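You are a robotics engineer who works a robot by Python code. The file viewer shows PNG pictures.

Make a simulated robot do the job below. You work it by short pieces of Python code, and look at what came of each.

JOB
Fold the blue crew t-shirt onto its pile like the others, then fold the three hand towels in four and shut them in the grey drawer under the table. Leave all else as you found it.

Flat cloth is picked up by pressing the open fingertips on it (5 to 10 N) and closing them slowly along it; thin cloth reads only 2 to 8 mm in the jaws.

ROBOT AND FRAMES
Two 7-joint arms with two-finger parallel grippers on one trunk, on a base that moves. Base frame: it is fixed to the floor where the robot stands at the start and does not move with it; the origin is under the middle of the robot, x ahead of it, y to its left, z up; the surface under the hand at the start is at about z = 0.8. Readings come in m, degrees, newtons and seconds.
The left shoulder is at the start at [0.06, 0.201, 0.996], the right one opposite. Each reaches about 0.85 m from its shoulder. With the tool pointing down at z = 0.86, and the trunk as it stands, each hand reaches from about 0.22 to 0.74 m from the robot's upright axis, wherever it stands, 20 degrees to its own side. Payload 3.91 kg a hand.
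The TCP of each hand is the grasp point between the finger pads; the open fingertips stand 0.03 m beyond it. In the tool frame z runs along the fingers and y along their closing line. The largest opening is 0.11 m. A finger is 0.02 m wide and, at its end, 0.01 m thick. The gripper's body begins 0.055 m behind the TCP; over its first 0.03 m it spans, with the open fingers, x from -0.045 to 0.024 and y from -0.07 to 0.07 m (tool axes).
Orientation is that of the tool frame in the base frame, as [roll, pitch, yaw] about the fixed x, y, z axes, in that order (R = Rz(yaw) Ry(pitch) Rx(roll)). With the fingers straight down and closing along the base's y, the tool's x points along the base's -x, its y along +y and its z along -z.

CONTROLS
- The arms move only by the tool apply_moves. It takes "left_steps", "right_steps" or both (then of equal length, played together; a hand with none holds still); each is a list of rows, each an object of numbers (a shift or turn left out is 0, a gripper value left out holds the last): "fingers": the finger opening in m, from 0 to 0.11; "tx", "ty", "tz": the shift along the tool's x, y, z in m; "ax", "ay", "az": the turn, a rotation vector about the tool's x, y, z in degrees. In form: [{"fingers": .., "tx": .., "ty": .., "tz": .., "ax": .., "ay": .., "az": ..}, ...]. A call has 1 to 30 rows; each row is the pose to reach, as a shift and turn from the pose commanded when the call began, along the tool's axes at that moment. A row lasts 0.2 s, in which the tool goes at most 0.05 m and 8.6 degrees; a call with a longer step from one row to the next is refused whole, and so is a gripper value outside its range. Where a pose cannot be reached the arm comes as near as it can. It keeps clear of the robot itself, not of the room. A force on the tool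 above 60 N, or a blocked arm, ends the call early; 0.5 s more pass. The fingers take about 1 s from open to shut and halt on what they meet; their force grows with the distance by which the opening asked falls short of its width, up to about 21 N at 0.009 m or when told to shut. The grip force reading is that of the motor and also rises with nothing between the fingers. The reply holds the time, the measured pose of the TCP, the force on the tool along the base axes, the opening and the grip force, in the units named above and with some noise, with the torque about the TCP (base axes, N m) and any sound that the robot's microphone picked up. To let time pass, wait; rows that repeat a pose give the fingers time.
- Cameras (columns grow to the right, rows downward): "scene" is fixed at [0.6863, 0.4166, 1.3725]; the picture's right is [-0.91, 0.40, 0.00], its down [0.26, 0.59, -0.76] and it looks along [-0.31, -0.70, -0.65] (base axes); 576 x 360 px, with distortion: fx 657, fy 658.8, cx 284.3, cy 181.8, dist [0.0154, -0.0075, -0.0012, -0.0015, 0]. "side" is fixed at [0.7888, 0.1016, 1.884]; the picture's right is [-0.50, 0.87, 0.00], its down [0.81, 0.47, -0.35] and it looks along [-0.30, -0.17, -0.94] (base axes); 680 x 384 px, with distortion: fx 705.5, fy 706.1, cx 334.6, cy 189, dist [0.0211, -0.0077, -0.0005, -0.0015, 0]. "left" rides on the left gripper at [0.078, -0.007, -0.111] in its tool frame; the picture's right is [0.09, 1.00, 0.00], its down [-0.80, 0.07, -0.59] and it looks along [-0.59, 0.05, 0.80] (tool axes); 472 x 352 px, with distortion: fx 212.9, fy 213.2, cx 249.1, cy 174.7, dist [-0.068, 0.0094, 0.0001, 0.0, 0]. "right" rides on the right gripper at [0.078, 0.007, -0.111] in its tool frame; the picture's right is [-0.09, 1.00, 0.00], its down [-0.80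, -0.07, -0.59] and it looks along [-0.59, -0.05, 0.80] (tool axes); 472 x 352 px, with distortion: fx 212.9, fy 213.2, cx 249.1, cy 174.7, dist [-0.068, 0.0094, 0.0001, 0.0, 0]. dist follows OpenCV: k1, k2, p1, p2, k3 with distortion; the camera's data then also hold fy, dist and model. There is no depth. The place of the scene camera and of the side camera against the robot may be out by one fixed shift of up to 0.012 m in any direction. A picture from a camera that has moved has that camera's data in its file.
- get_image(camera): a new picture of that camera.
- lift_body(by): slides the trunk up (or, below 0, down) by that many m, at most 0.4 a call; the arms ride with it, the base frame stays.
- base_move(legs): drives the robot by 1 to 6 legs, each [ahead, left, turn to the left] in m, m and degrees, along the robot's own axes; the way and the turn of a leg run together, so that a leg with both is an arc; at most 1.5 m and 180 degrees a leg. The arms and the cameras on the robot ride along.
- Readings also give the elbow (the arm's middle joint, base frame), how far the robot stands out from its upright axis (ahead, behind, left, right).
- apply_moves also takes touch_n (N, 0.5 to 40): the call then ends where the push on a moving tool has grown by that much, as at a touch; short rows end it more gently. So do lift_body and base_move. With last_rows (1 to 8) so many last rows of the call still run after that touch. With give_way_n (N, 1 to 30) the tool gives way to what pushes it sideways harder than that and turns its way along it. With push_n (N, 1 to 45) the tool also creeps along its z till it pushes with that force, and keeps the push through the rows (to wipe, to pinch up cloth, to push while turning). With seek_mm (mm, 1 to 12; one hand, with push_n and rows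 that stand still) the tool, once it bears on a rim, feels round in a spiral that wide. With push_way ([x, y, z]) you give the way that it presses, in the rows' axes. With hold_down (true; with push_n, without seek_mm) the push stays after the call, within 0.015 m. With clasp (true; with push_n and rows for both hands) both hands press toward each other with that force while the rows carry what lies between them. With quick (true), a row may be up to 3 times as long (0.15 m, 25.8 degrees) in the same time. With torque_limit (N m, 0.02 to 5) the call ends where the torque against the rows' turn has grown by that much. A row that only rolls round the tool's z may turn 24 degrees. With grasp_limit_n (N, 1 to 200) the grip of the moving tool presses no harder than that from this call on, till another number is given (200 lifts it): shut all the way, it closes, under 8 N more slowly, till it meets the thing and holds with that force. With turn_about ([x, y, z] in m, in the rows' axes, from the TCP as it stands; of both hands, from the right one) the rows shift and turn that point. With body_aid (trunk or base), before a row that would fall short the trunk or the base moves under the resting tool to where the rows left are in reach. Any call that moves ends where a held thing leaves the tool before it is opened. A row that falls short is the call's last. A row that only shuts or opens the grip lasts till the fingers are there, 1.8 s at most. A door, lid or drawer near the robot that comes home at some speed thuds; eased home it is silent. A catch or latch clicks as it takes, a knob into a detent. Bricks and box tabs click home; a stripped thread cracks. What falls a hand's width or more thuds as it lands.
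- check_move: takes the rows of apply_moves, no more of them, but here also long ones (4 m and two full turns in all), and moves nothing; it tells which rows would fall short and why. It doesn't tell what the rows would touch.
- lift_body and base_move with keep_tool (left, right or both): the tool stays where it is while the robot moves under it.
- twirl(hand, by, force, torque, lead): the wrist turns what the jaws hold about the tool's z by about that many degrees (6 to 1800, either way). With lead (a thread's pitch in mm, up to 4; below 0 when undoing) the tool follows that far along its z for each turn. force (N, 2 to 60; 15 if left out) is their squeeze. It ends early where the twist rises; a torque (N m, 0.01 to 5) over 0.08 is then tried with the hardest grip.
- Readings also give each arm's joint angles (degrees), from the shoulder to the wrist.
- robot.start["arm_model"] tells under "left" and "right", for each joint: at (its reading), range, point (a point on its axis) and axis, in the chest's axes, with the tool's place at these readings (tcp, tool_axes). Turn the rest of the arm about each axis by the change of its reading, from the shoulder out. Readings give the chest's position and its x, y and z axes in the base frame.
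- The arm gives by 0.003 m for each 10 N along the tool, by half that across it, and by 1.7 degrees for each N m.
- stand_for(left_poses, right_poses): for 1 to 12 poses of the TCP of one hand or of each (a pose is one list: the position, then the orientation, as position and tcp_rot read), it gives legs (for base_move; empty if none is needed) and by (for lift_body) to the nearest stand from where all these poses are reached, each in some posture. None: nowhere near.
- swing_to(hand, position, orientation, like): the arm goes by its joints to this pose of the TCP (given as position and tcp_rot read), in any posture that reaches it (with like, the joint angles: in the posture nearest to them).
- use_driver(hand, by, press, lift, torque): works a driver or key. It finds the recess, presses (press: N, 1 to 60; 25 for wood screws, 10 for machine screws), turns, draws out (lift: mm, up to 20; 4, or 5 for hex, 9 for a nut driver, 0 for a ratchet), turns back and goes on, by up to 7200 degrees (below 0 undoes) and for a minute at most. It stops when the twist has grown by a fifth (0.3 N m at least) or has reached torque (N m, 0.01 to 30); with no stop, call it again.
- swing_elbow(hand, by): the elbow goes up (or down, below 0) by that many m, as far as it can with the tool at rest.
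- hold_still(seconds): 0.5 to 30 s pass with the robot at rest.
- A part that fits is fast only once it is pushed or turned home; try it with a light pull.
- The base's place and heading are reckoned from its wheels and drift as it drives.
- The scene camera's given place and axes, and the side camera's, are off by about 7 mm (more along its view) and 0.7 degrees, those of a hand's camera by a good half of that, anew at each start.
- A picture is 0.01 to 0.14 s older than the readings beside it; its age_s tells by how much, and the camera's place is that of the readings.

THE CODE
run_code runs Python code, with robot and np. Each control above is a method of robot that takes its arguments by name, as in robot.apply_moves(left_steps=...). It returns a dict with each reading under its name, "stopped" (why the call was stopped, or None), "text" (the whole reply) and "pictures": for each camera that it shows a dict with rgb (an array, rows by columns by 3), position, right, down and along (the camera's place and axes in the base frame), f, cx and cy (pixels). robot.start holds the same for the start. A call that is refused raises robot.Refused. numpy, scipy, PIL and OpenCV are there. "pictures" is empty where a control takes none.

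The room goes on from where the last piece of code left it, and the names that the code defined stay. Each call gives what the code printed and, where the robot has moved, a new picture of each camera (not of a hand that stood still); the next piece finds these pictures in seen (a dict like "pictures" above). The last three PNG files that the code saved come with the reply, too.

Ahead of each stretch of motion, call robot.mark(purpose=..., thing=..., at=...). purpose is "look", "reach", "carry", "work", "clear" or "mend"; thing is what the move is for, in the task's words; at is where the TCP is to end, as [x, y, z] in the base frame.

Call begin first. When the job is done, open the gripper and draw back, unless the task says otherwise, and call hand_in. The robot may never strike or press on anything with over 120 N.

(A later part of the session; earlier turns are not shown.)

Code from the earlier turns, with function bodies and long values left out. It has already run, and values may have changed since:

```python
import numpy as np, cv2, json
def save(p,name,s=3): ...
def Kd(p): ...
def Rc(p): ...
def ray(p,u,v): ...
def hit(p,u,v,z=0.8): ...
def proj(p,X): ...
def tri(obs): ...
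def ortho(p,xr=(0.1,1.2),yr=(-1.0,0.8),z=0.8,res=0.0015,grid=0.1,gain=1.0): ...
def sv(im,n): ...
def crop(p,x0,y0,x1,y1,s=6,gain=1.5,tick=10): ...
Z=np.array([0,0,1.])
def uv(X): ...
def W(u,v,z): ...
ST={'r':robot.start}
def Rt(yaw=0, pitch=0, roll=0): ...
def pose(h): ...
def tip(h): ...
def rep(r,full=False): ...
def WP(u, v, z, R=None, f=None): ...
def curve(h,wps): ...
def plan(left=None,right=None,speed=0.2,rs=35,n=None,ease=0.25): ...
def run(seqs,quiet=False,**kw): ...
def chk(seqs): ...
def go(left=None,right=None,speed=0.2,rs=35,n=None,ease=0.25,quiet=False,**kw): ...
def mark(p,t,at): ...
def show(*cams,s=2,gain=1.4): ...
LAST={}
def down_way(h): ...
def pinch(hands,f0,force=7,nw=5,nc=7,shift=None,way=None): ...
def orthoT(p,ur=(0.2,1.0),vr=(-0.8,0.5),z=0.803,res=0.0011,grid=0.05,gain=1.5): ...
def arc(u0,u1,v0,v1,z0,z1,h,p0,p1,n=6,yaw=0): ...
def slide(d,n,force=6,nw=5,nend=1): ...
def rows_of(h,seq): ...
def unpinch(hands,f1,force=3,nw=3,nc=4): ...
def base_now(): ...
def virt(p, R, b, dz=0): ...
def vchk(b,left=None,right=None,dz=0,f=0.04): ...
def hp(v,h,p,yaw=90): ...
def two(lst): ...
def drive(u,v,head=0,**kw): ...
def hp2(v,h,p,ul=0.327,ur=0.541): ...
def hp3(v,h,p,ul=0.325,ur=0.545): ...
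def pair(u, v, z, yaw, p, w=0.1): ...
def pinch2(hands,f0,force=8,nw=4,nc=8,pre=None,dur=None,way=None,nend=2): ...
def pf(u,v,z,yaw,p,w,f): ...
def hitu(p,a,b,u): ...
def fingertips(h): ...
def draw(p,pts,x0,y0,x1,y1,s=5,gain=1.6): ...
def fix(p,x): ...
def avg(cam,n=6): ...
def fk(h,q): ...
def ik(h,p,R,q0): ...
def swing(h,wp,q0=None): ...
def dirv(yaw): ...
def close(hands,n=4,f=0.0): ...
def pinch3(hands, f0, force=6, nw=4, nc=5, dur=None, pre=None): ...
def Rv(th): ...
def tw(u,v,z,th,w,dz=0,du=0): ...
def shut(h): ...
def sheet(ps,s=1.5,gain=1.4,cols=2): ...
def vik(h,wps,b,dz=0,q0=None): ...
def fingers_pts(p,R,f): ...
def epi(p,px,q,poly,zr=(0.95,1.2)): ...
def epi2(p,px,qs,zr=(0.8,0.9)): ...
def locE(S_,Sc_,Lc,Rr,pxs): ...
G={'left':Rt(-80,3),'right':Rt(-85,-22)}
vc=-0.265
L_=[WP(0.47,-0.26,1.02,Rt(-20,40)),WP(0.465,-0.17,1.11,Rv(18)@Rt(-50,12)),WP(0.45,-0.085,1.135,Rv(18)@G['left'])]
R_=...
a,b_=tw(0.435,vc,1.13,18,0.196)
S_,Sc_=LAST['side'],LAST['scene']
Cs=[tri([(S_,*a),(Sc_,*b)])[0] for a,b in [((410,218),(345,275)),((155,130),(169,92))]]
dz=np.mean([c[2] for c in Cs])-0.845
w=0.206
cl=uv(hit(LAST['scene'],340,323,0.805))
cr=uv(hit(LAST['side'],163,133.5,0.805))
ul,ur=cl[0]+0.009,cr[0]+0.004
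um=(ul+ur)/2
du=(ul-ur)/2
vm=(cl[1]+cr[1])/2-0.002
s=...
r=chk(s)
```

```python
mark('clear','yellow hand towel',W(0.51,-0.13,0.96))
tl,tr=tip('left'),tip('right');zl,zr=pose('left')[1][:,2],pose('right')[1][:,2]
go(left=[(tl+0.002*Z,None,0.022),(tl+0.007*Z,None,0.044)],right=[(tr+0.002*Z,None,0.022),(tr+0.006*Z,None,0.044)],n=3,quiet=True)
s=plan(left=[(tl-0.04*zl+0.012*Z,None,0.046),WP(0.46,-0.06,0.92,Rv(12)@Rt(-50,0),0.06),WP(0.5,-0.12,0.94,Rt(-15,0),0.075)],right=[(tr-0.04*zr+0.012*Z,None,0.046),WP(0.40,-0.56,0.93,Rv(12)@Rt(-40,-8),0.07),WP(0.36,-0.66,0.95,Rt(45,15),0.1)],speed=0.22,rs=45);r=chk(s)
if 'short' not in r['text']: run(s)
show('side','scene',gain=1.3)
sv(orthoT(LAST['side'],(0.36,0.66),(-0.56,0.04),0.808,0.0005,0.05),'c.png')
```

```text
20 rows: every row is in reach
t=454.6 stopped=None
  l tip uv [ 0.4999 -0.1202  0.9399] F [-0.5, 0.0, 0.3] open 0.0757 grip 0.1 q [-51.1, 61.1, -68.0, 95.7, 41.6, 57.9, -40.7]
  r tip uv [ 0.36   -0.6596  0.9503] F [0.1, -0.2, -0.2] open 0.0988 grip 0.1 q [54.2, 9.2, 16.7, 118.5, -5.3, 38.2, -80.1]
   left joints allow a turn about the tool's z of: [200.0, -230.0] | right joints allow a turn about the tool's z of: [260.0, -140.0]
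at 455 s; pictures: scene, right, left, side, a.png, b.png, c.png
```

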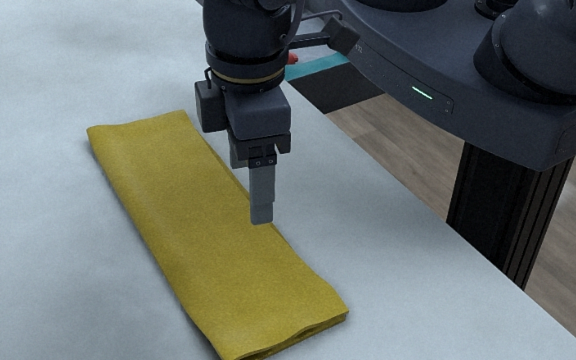

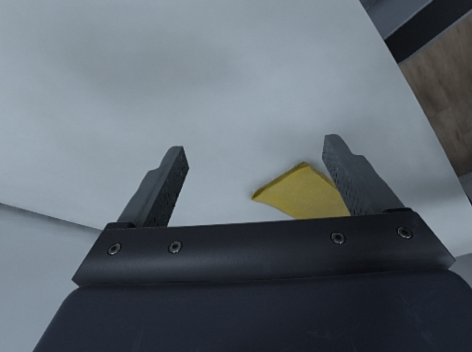

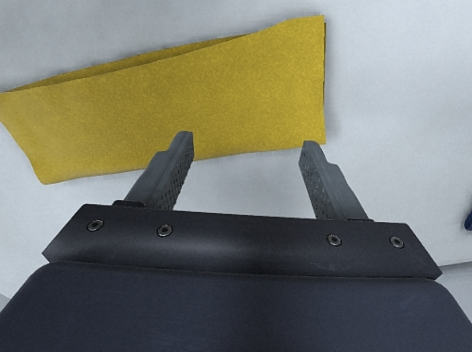

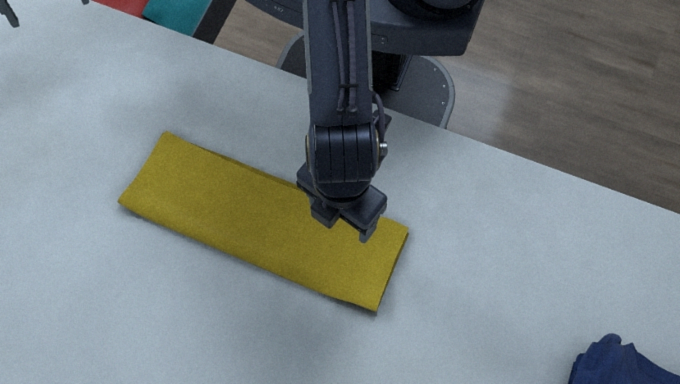

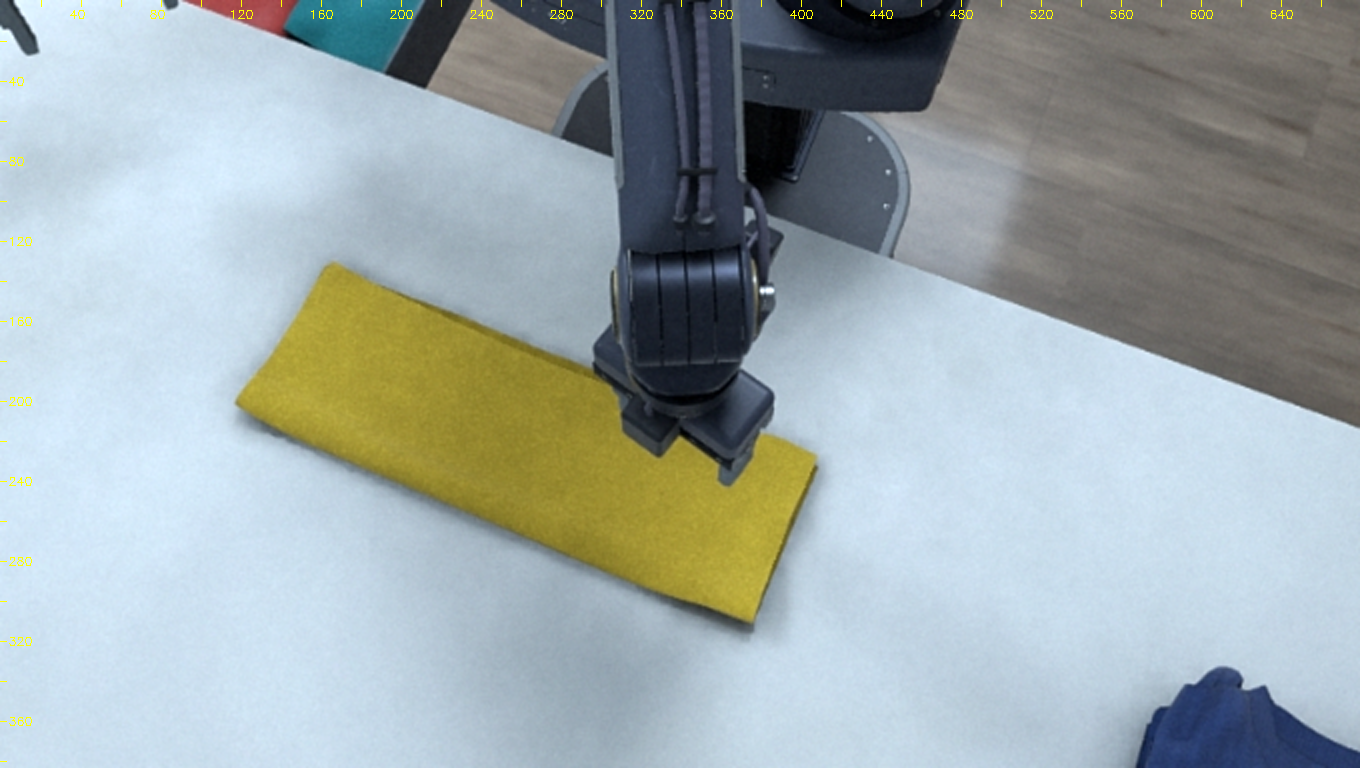

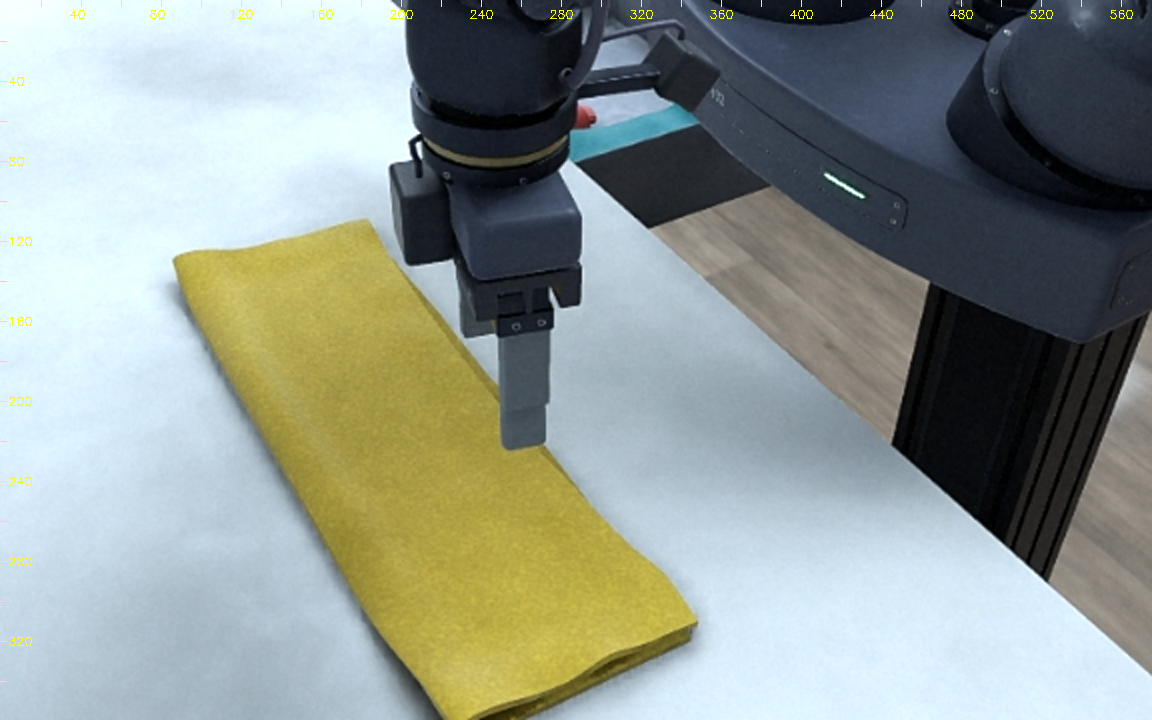

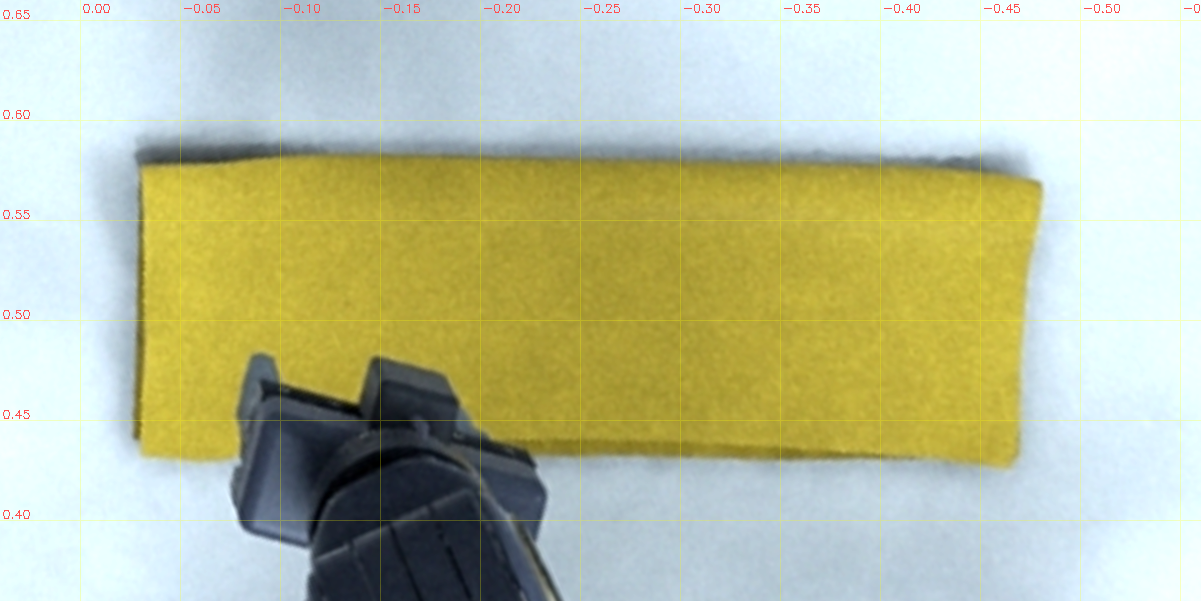

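```python
Lc=seen['left']
a,b_,c=uv(hit(Lc,325,15,0.81)),uv(hit(Lc,325,143,0.815)),uv(hit(Lc,43,184,0.818));print(a,b_,c,(b_[1]+c[1])/2)
vm=0.5*(-0.251)+0.5*(b_[1]+c[1])/2;M=W(0.508,vm,0.819);RM=Rt(-1,0);print(uv(M))
mark('reach','yellow hand towel',M+0.03*Z)
s=plan(left=[WP(0.507,vm+0.02,0.88,RM,0.075),(M,RM,0.075)],speed=0.16);r=chk(s)
if 'short' not in r['text']:
    run(s)
    mark('work','yellow hand towel',W(0.508,vm,1.08))
    pinch3(['left'],0.075,force=7,nw=3,nc=7)
show('left','scene',gain=1.3)
```

```text
[ 0.4296 -0.0272  0.81  ] [ 0.5811 -0.0258  0.815 ] [ 0.5728 -0.4875  0.818 ] -0.25664571583282514
[ 0.508  -0.2538  0.819 ]
7 rows: every row is in reach
t=456.4 stopped=None
  l tip uv [ 0.5072 -0.2539  0.8188] F [-0.4, -0.1, 0.4] open 0.0757 grip 0.1 q [-54.9, 82.2, -58.5, 86.0, 55.6, 52.8, -15.4]
  r tip uv [ 0.3599 -0.6597  0.9501] F [-0.1, -0.3, -0.2] open 0.0988 grip 0.0 q [54.2, 9.1, 16.7, 118.5, -5.3, 38.2, -80.1]
   left joints allow a turn about the tool's z of: [230.0, -190.0]
t=459.9 stopped=None
  l tip uv [ 0.5069 -0.2537  0.8066] F [0.0, 0.4, 7.8] open 0.0022 grip 2.8 q [-54.0, 82.9, -57.1, 86.2, 56.5, 50.7, -15.8]
  r tip uv [ 0.3599 -0.6597  0.9503] F [-0.2, -0.4, -0.1] open 0.0988 grip 0.0 q [54.1, 9.1, 16.7, 118.5, -5.3, 38.3, -80.0]
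   left joints allow a turn about the tool's z of: [230.0, -190.0]
at 460 s; pictures: scene, left, side, a.png, b.png
```

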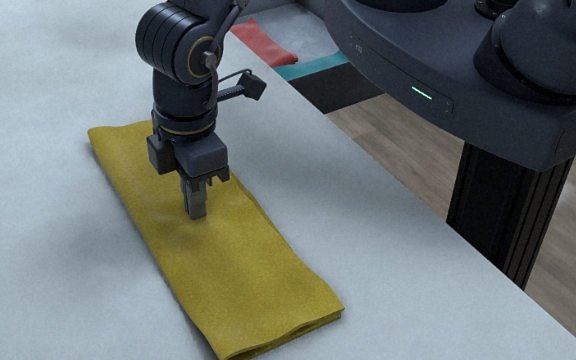

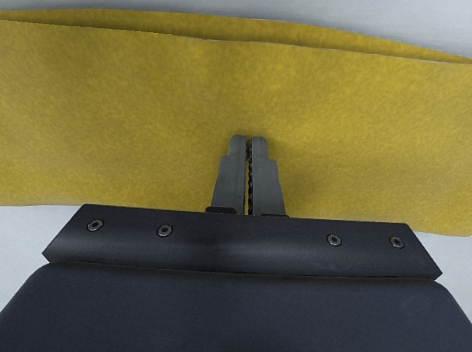

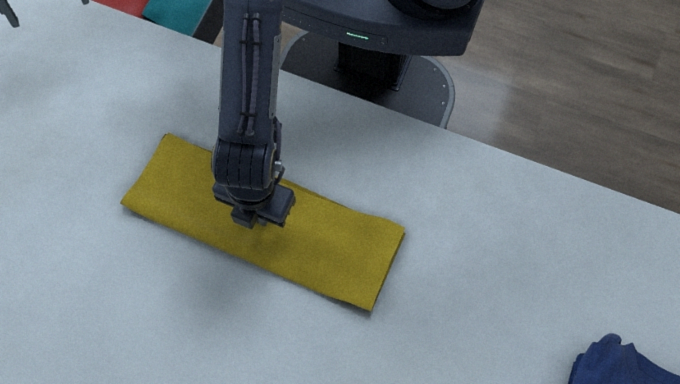

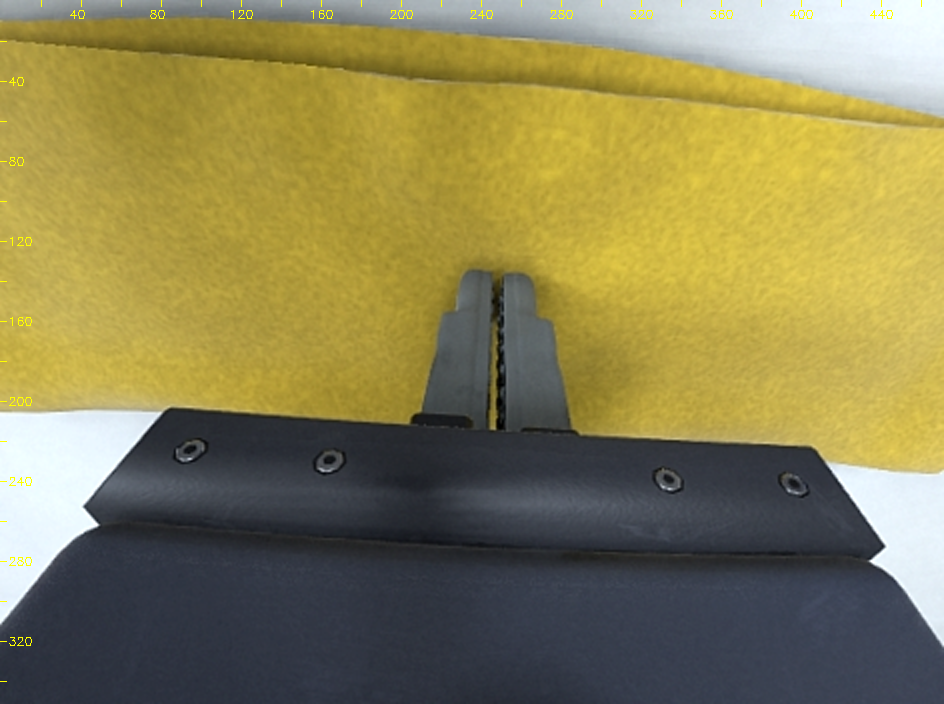

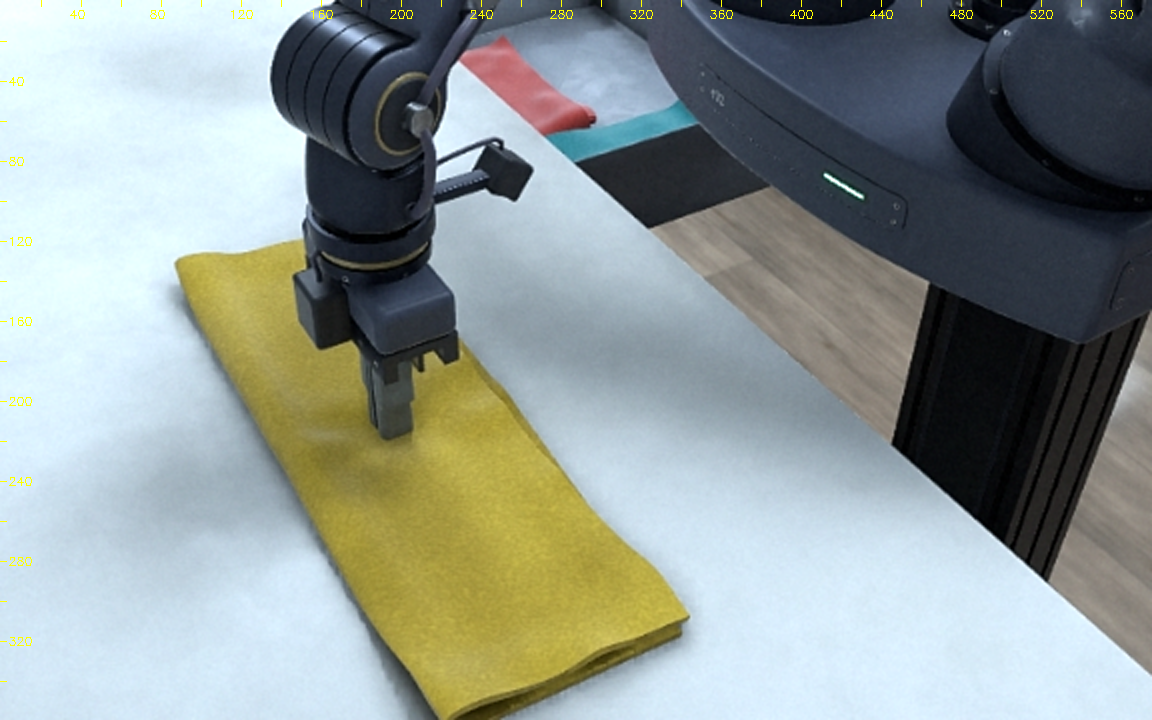

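```python
mark('mend','yellow hand towel',W(0.508,vm,0.84))
t=tip('left')
go(left=[WP(0.507,vm,0.822,RM,0.004),WP(0.507,vm,0.825,RM,0.06),WP(0.507,vm,0.816,RM,0.092)],speed=0.06)
pinch3(['left'],0.092,force=10,nw=6,nc=10)
show('left','scene',gain=1.3)
```

```text
t=461.5 stopped=None
  l tip uv [ 0.5067 -0.2539  0.8159] F [-0.4, -0.3, 0.2] open 0.092 grip 0.0 q [-54.4, 82.0, -57.6, 85.8, 54.7, 52.3, -14.5]
  r tip uv [ 0.3599 -0.6597  0.9504] F [0.0, -0.4, 0.0] open 0.0988 grip 0.2 q [54.2, 9.1, 16.7, 118.5, -5.3, 38.3, -80.1]
   left joints allow a turn about the tool's z of: [230.0, -190.0]
t=467.2 stopped=None
  l tip uv [ 0.5067 -0.2536  0.8066] F [0.1, 1.4, 9.3] open 0.0138 grip 20.9 q [-53.8, 82.7, -56.6, 85.8, 55.0, 50.6, -15.0]
  r tip uv [ 0.3599 -0.6597  0.9503] F [-0.1, -0.5, 0.0] open 0.0988 grip 0.1 q [54.1, 9.1, 16.7, 118.4, -5.3, 38.3, -80.0]
   left joints allow a turn about the tool's z of: [230.0, -190.0]
at 467 s; pictures: scene, left, side, a.png, b.png
```

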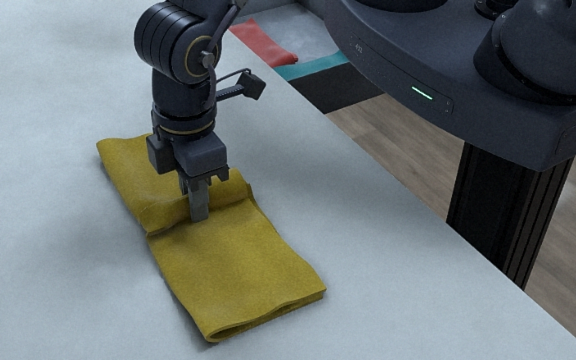

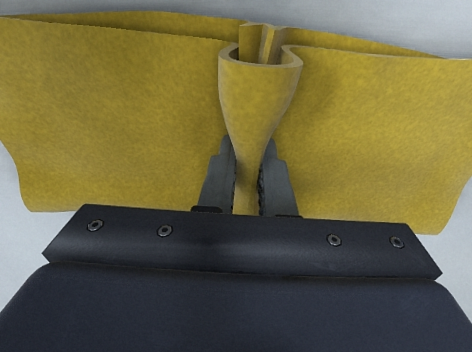

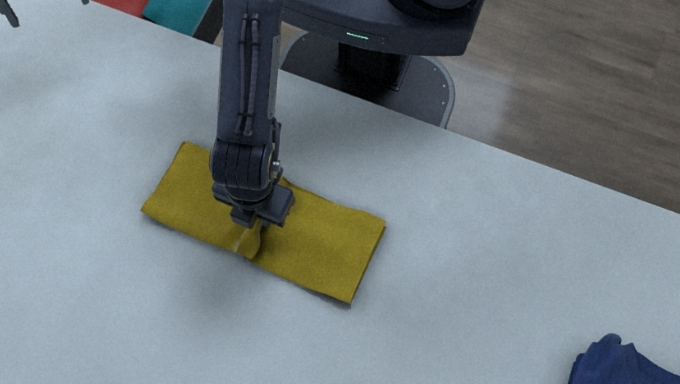

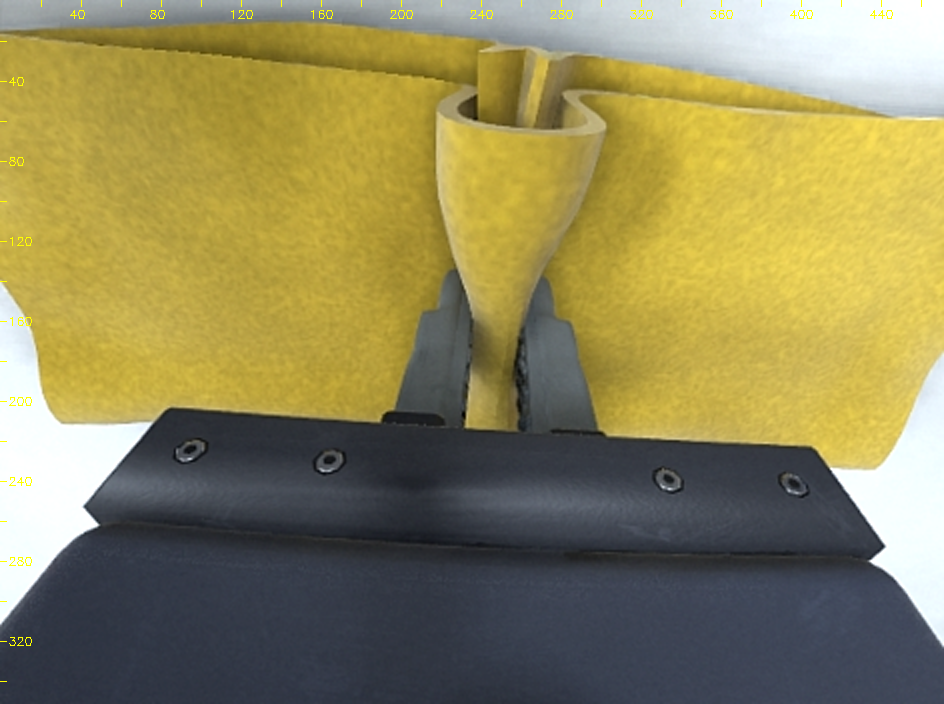

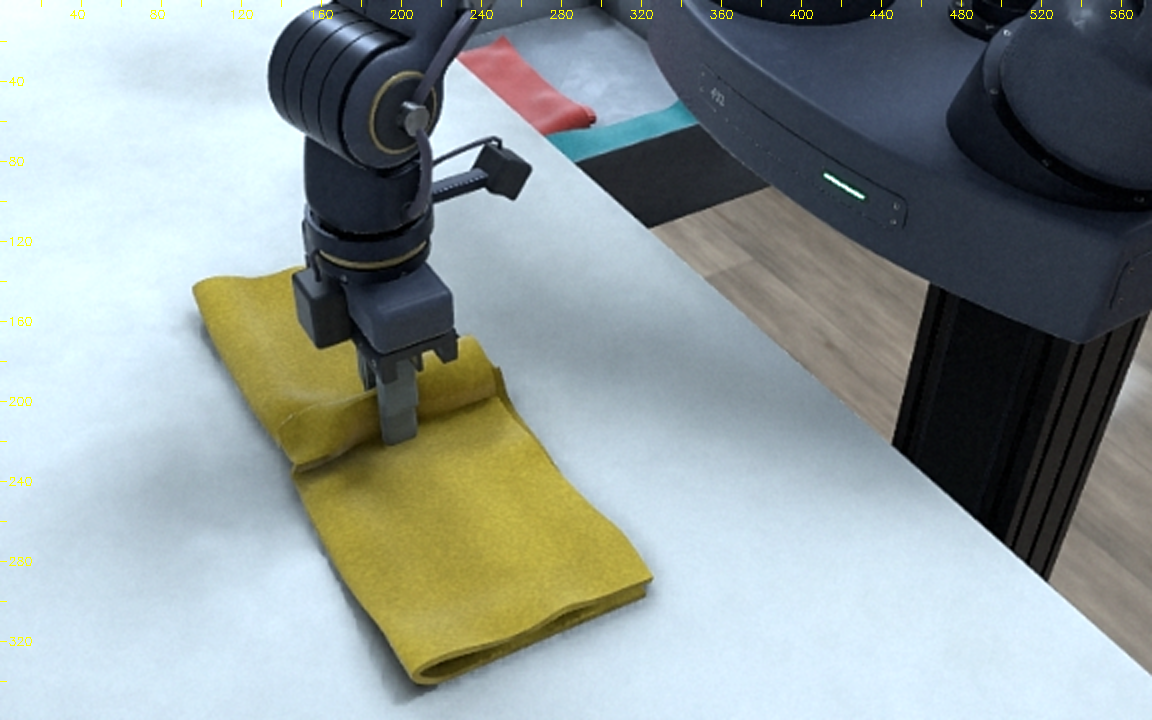

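```python
mark('work','yellow hand towel',W(0.508,vm,1.07))
go(left=[WP(0.507,vm,0.93),WP(0.51,vm,1.04)],speed=0.14)
show('left','scene','side',gain=1.3)
```

```text
t=469.6 stopped=None
  l tip uv [ 0.5098 -0.2534  1.0392] F [-0.1, -0.2, -0.5] open 0.0132 grip 19.8 q [-63.9, 63.4, -71.8, 78.4, 39.1, 77.7, -5.8]
  r tip uv [ 0.36   -0.6597  0.9504] F [-0.4, -0.3, -0.2] open 0.0988 grip 0.1 q [54.2, 9.1, 16.7, 118.5, -5.3, 38.2, -80.0]
   left joints allow a turn about the tool's z of: [210.0, -190.0]
at 472 s; pictures: scene, left, side, a.png, b.png, c.png
```

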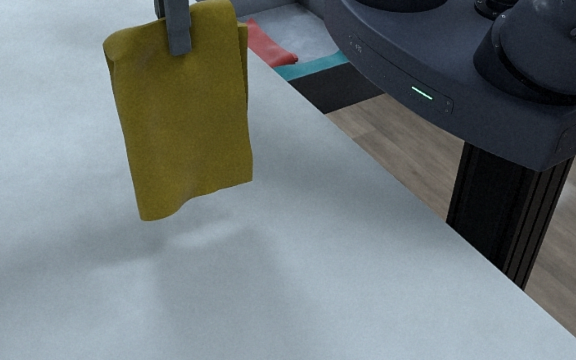

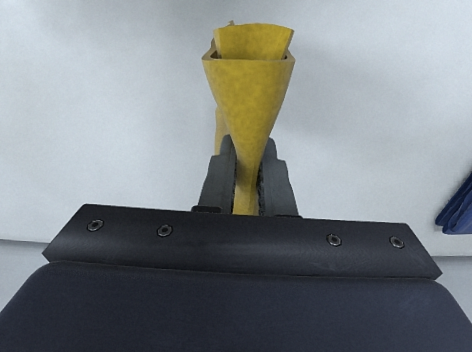

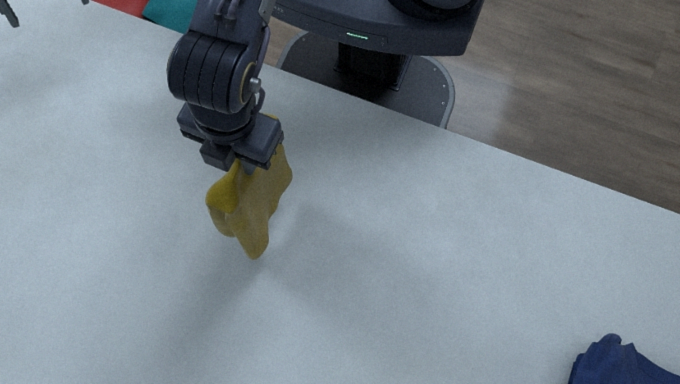

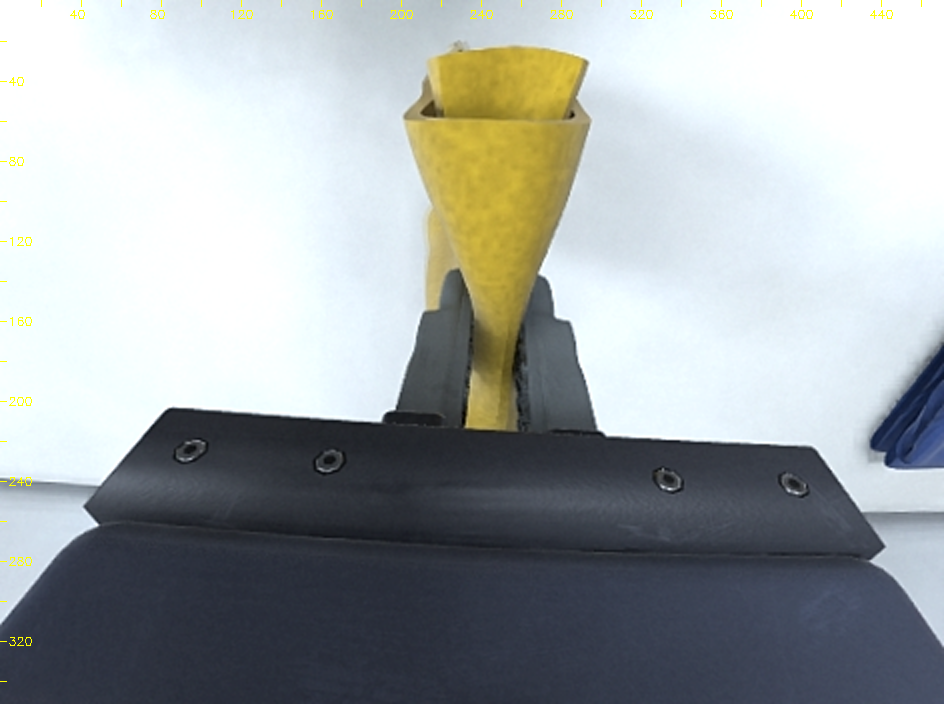

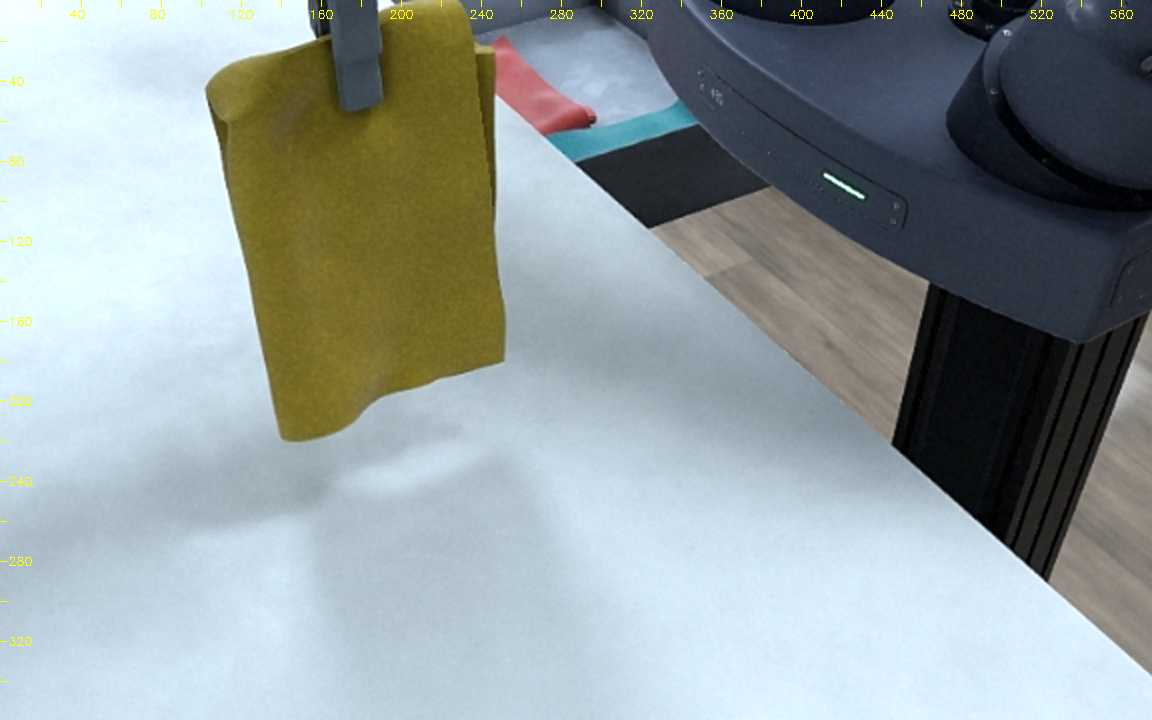

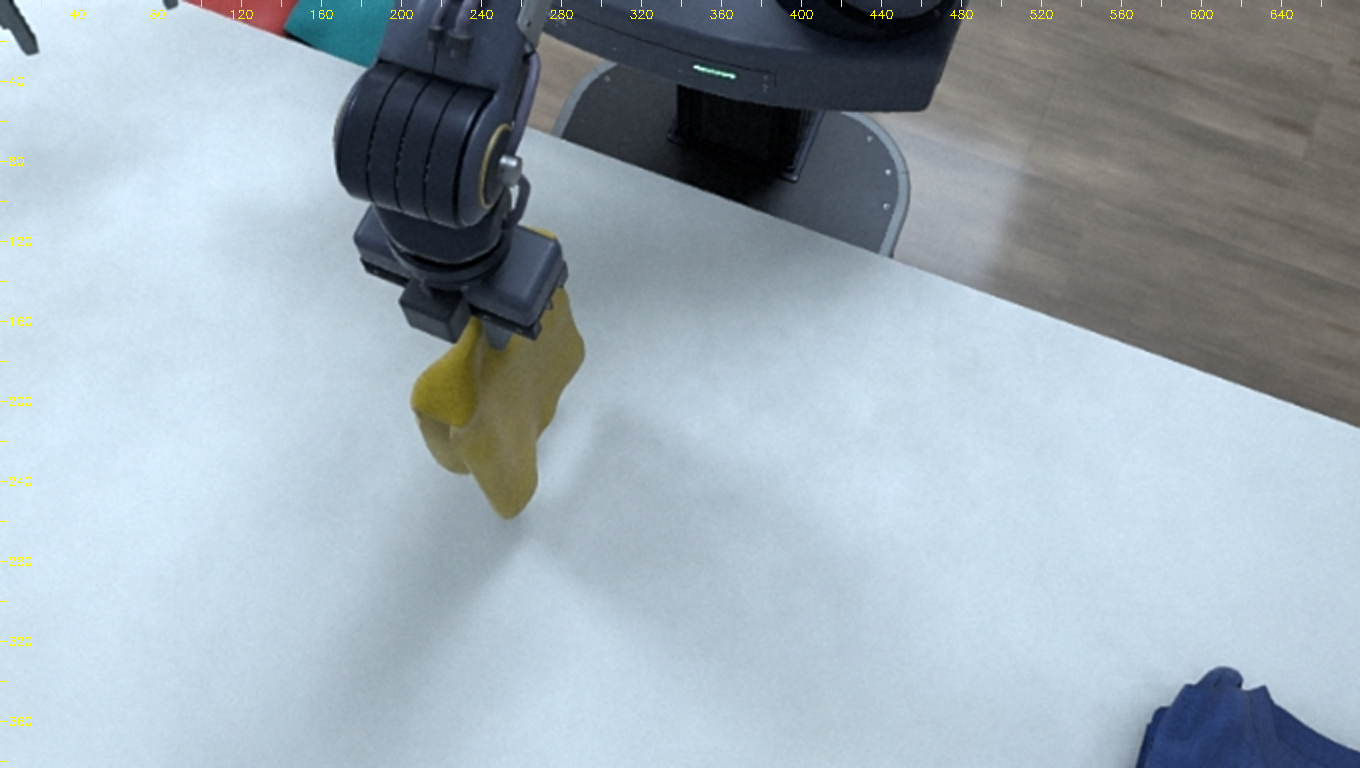

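```python
S_,Sc_=LAST['side'],LAST['scene']
for a,b_ in [((291,178),(251.5,180)),((256,258),(152,219))]:
    X,e=tri([(S_,*a),(Sc_,*b_)]);print(uv(X),np.round(e,4))
b=(-0.08,-0.31,-65)
vik('left',[WP(-0.008,-0.9,0.99,Rt(0,0,-15)),WP(-0.008,-0.91,0.85,Rt(0,0,-18)),WP(-0.008,-0.8,0.78,Rt(0,0,-30)),WP(-0.008,-0.73,0.70,Rt(0,0,-32))],b,q0=[-30,70,0,60,-20,40,110])
mark('carry','yellow hand towel',W(0,-0.88,1.02))
drive(*b)
s=plan(left=[WP(0.06,-0.83,1.03,Rt(-30,0,-7)),WP(-0.006,-0.885,0.995,Rt(0,0,-15))],speed=0.15,rs=28,ease=0.4);r=chk(s)
if 'short' not in r['text']: run(s)
show('right','left','scene',gain=1.5)
```

```text
[ 0.4404 -0.2287  0.8499] [0.0005 0.0005]
[ 0.5756 -0.2254  0.8506] [0.0035 0.0035]
    [-0.008 -0.9    0.99 ] [-40.  67.  -0.  51. -22.  61. 113.] err 0.0 elbow z 1.30
    [-0.008 -0.91   0.85 ] [-37.  79.  -1.  56. -27.  42. 118.] err 0.0 elbow z 1.24
    [-0.008 -0.8    0.78 ] [-58.  80. -27.  94. -15.  -4. 131.] err 0.0 elbow z 1.26
    [-0.008 -0.73   0.7  ] [-66.  94. -29. 102.  -2. -22. 132.] err 0.0 elbow z 1.19
t=475.1 stopped=None
  l tip uv [ 0.1592 -0.7518  1.0385] F [-0.1, 0.2, -0.9] open 0.012 grip 18.0 q [-63.8, 63.4, -71.8, 78.4, 39.2, 77.6, -5.6]
  r tip uv [-0.2721 -0.7916  0.9503] F [-0.5, -0.2, 0.1] open 0.0988 grip 0.1 q [54.1, 9.2, 16.7, 118.5, -5.3, 38.2, -80.0]
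  base uv [-0.0806 -0.3194  0.    ] head -63.0
16 rows: every row is in reach
t=479.3 stopped=None
  l tip uv [-0.0064 -0.885   0.9947] F [-0.2, 0.5, -0.6] open 0.0118 grip 16.8 q [-67.9, 84.1, -74.5, 56.6, 59.7, 70.5, 78.3]
  r tip uv [-0.2723 -0.7914  0.9503] F [-0.6, -0.1, -0.1] open 0.0988 grip 0.1 q [54.1, 9.2, 16.7, 118.6, -5.4, 38.1, -79.9]
   left joints allow a turn about the tool's z of: [290.0, -90.0]
at 480 s; pictures: scene, right, left, side, a.png, b.png, c.png
```

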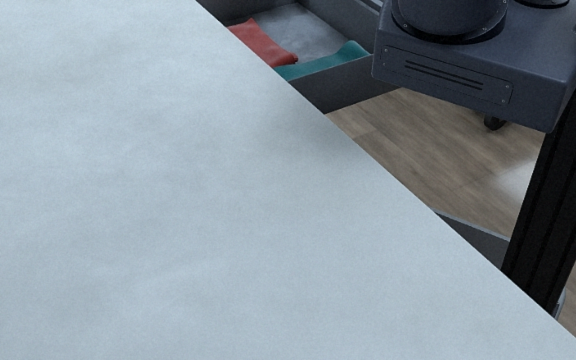

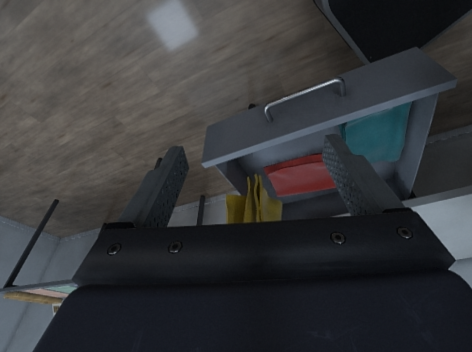

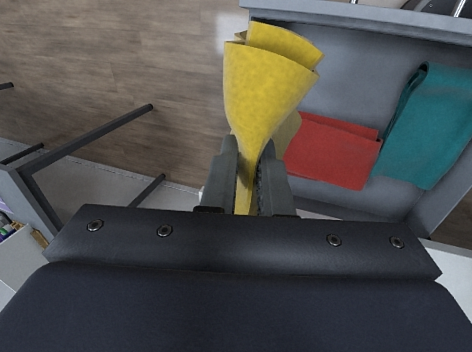

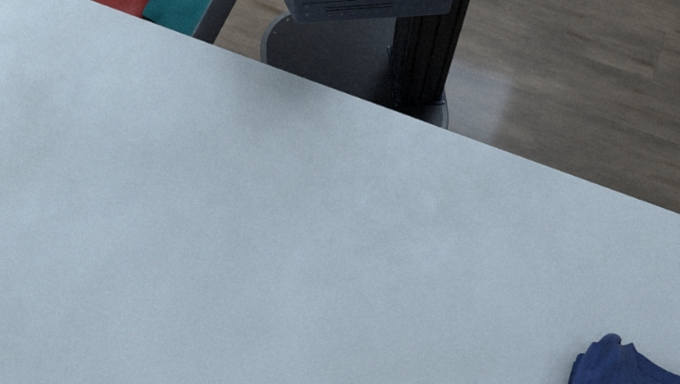

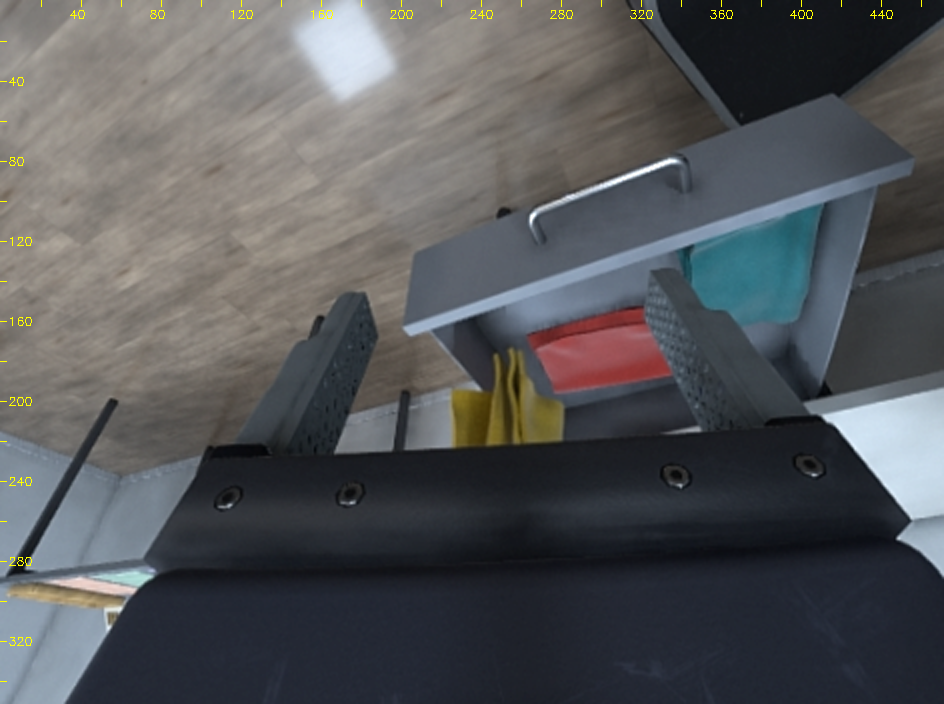

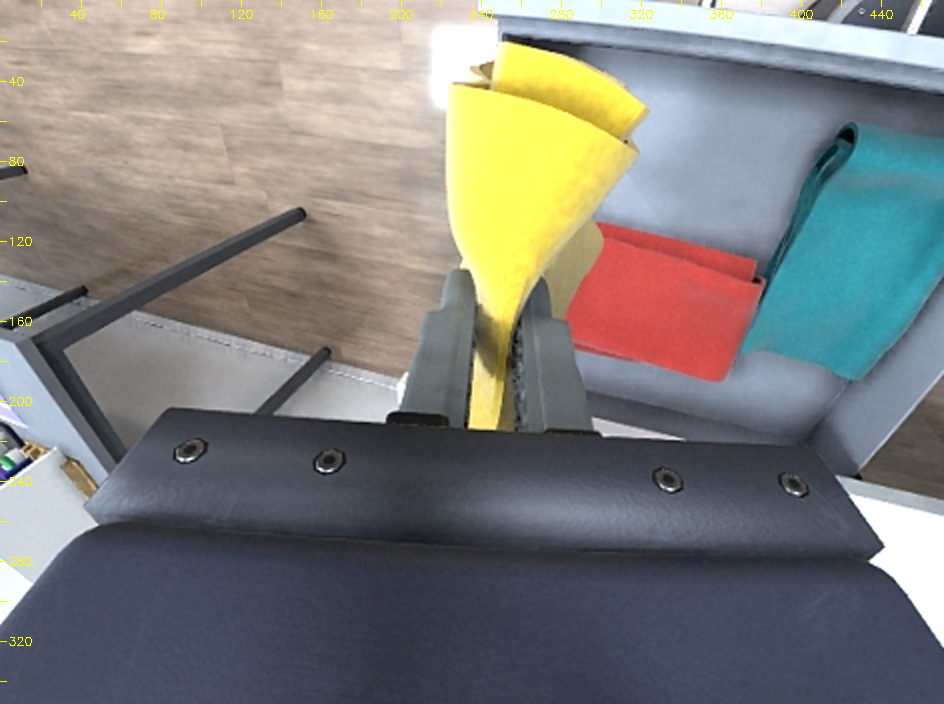

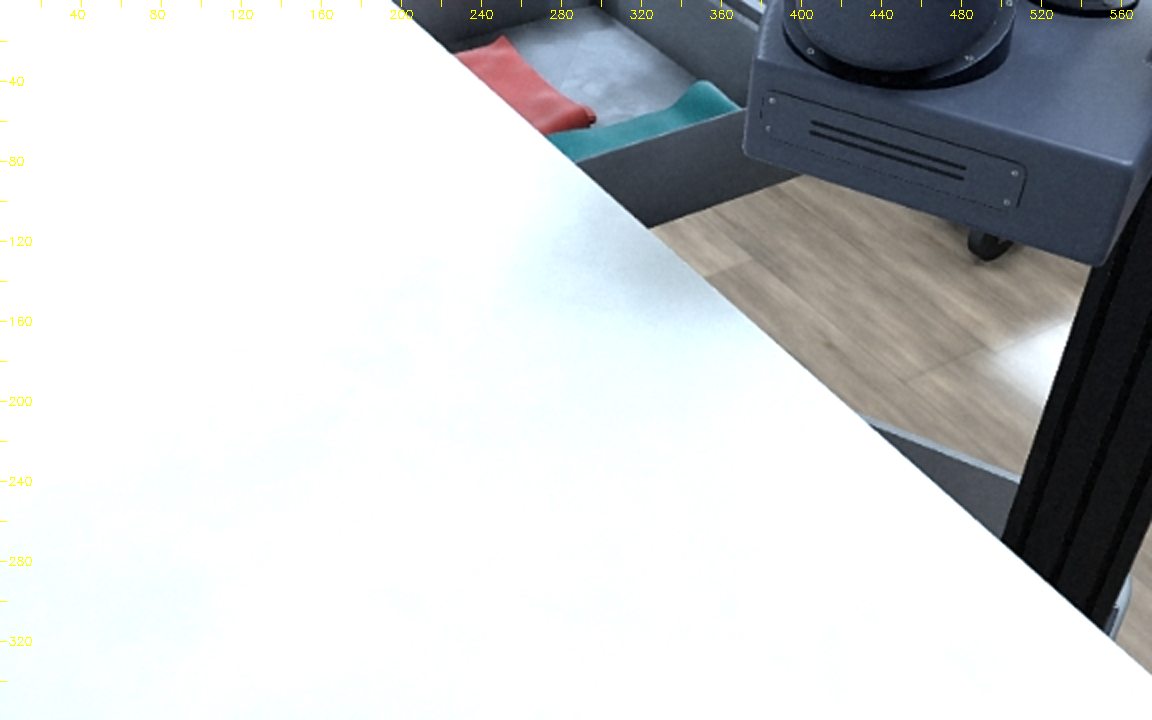

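```python
Lc,Rr=LAST['left'],LAST['right']
for n,p_,px,z in [('front top R',Rr,(201,163),0.772),('front top L',Rr,(456,79),0.772),('wall R',Rr,(218,164),0.758),('wall R2',Rr,(243,194),0.758),('wall L',Rr,(438,93),0.758),('red corner',Rr,(263,166),0.66),('L: panel inner',Lc,(330,25),0.772),('L: panel inner',Lc,(440,38),0.772),('L: floor edge',Lc,(330,31),0.657),('L: red near',Lc,(300,111),0.675),('L: red near',Lc,(377,129),0.675),('L: teal edge',Lc,(417,66),0.675),('L: teal edge',Lc,(395,110),0.665)]:
    print(n,uv(hit(p_,*px,z)))
for px in [(248,176),(257,173),(226,194),(281,198)]: print('yellow',px,uv(hit(Rr,*px,0.806)),uv(hit(Rr,*px,0.815)))
print(ST['r']['left_elbow'],uv(np.array(ST['r']['left_elbow'])))
u_=-0.008
wps=[WP(u_,-0.89,0.93,Rt(0,0,-16)),WP(u_,-0.895,0.852,Rt(0,0,-18)),WP(u_,-0.86,0.835,Rt(0,0,-24)),WP(u_,-0.82,0.81,Rt(0,0,-30)),WP(u_,-0.785,0.778,Rt(0,0,-33)),WP(u_,-0.74,0.73,Rt(0,0,-35)),WP(u_,-0.715,0.70,Rt(0,0,-35))]
chk(plan(left=wps,speed=0.1))
```

```text
front top R [-0.1141 -0.9669  0.772 ]
front top L [-0.1126 -0.513   0.772 ]
wall R [-0.0829 -0.9458  0.758 ]
wall R2 [ 0.0479 -0.9476  0.758 ]
wall L [-0.0827 -0.5251  0.758 ]
red corner [ 0.0742 -0.8952  0.66  ]
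L: panel inner [-0.0915 -0.8393  0.772 ]
L: panel inner [-0.0962 -0.6992  0.772 ]
L: floor edge [-0.0849 -0.8318  0.657 ]
L: red near [ 0.0647 -0.8528  0.675 ]
L: red near [ 0.0707 -0.691   0.675 ]
L: teal edge [-0.0537 -0.6722  0.675 ]
L: teal edge [ 0.0292 -0.6705  0.665 ]
yellow (248, 176) [-0.072  -0.8797  0.806 ] [-0.0825 -0.8751  0.815 ]
yellow (257, 173) [-0.073 -0.86   0.806] [-0.0834 -0.856   0.815 ]
yellow (226, 194) [-0.0344 -0.9502  0.806 ] [-0.0462 -0.9431  0.815 ]
yellow (281, 198) [ 0.0352 -0.8451  0.806 ] [ 0.021  -0.8417  0.815 ]
[0.004, -0.52, 1.247] [-0.0657 -0.5158  1.247 ]
22 rows: every row is in reach
at 480 s; pictures: scene, side
```

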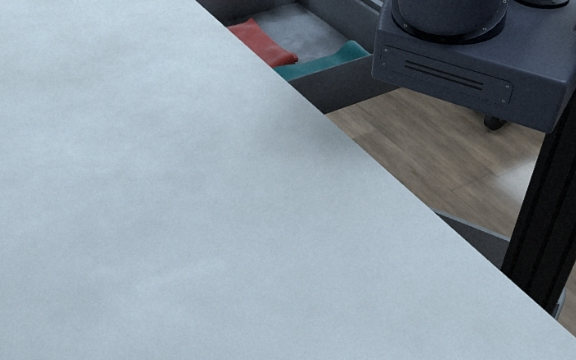

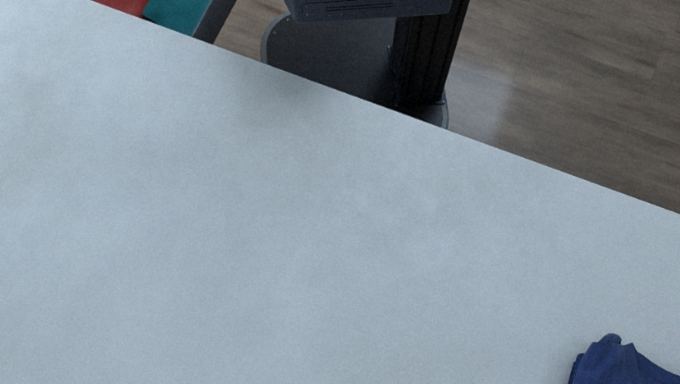

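```python
sv(crop(Rr,200,150,310,230,9,2.0),'a.png')
robot.hold_still(seconds=2.5)
Rr=avg('right',4);Lc=avg('left',3)
sv(draw(Rr,[W(-0.075,-0.885,0.806),W(0.06,-0.885,0.806),W(0.05,-0.93,0.806),W(0.05,-0.85,0.806)],200,150,310,230,9,2.0),'b.png')
sv(crop(Lc,180,10,350,180,5,1.3),'c.png')
```

```text
at 483 s; pictures: scene, side, a.png, b.png, c.png
```

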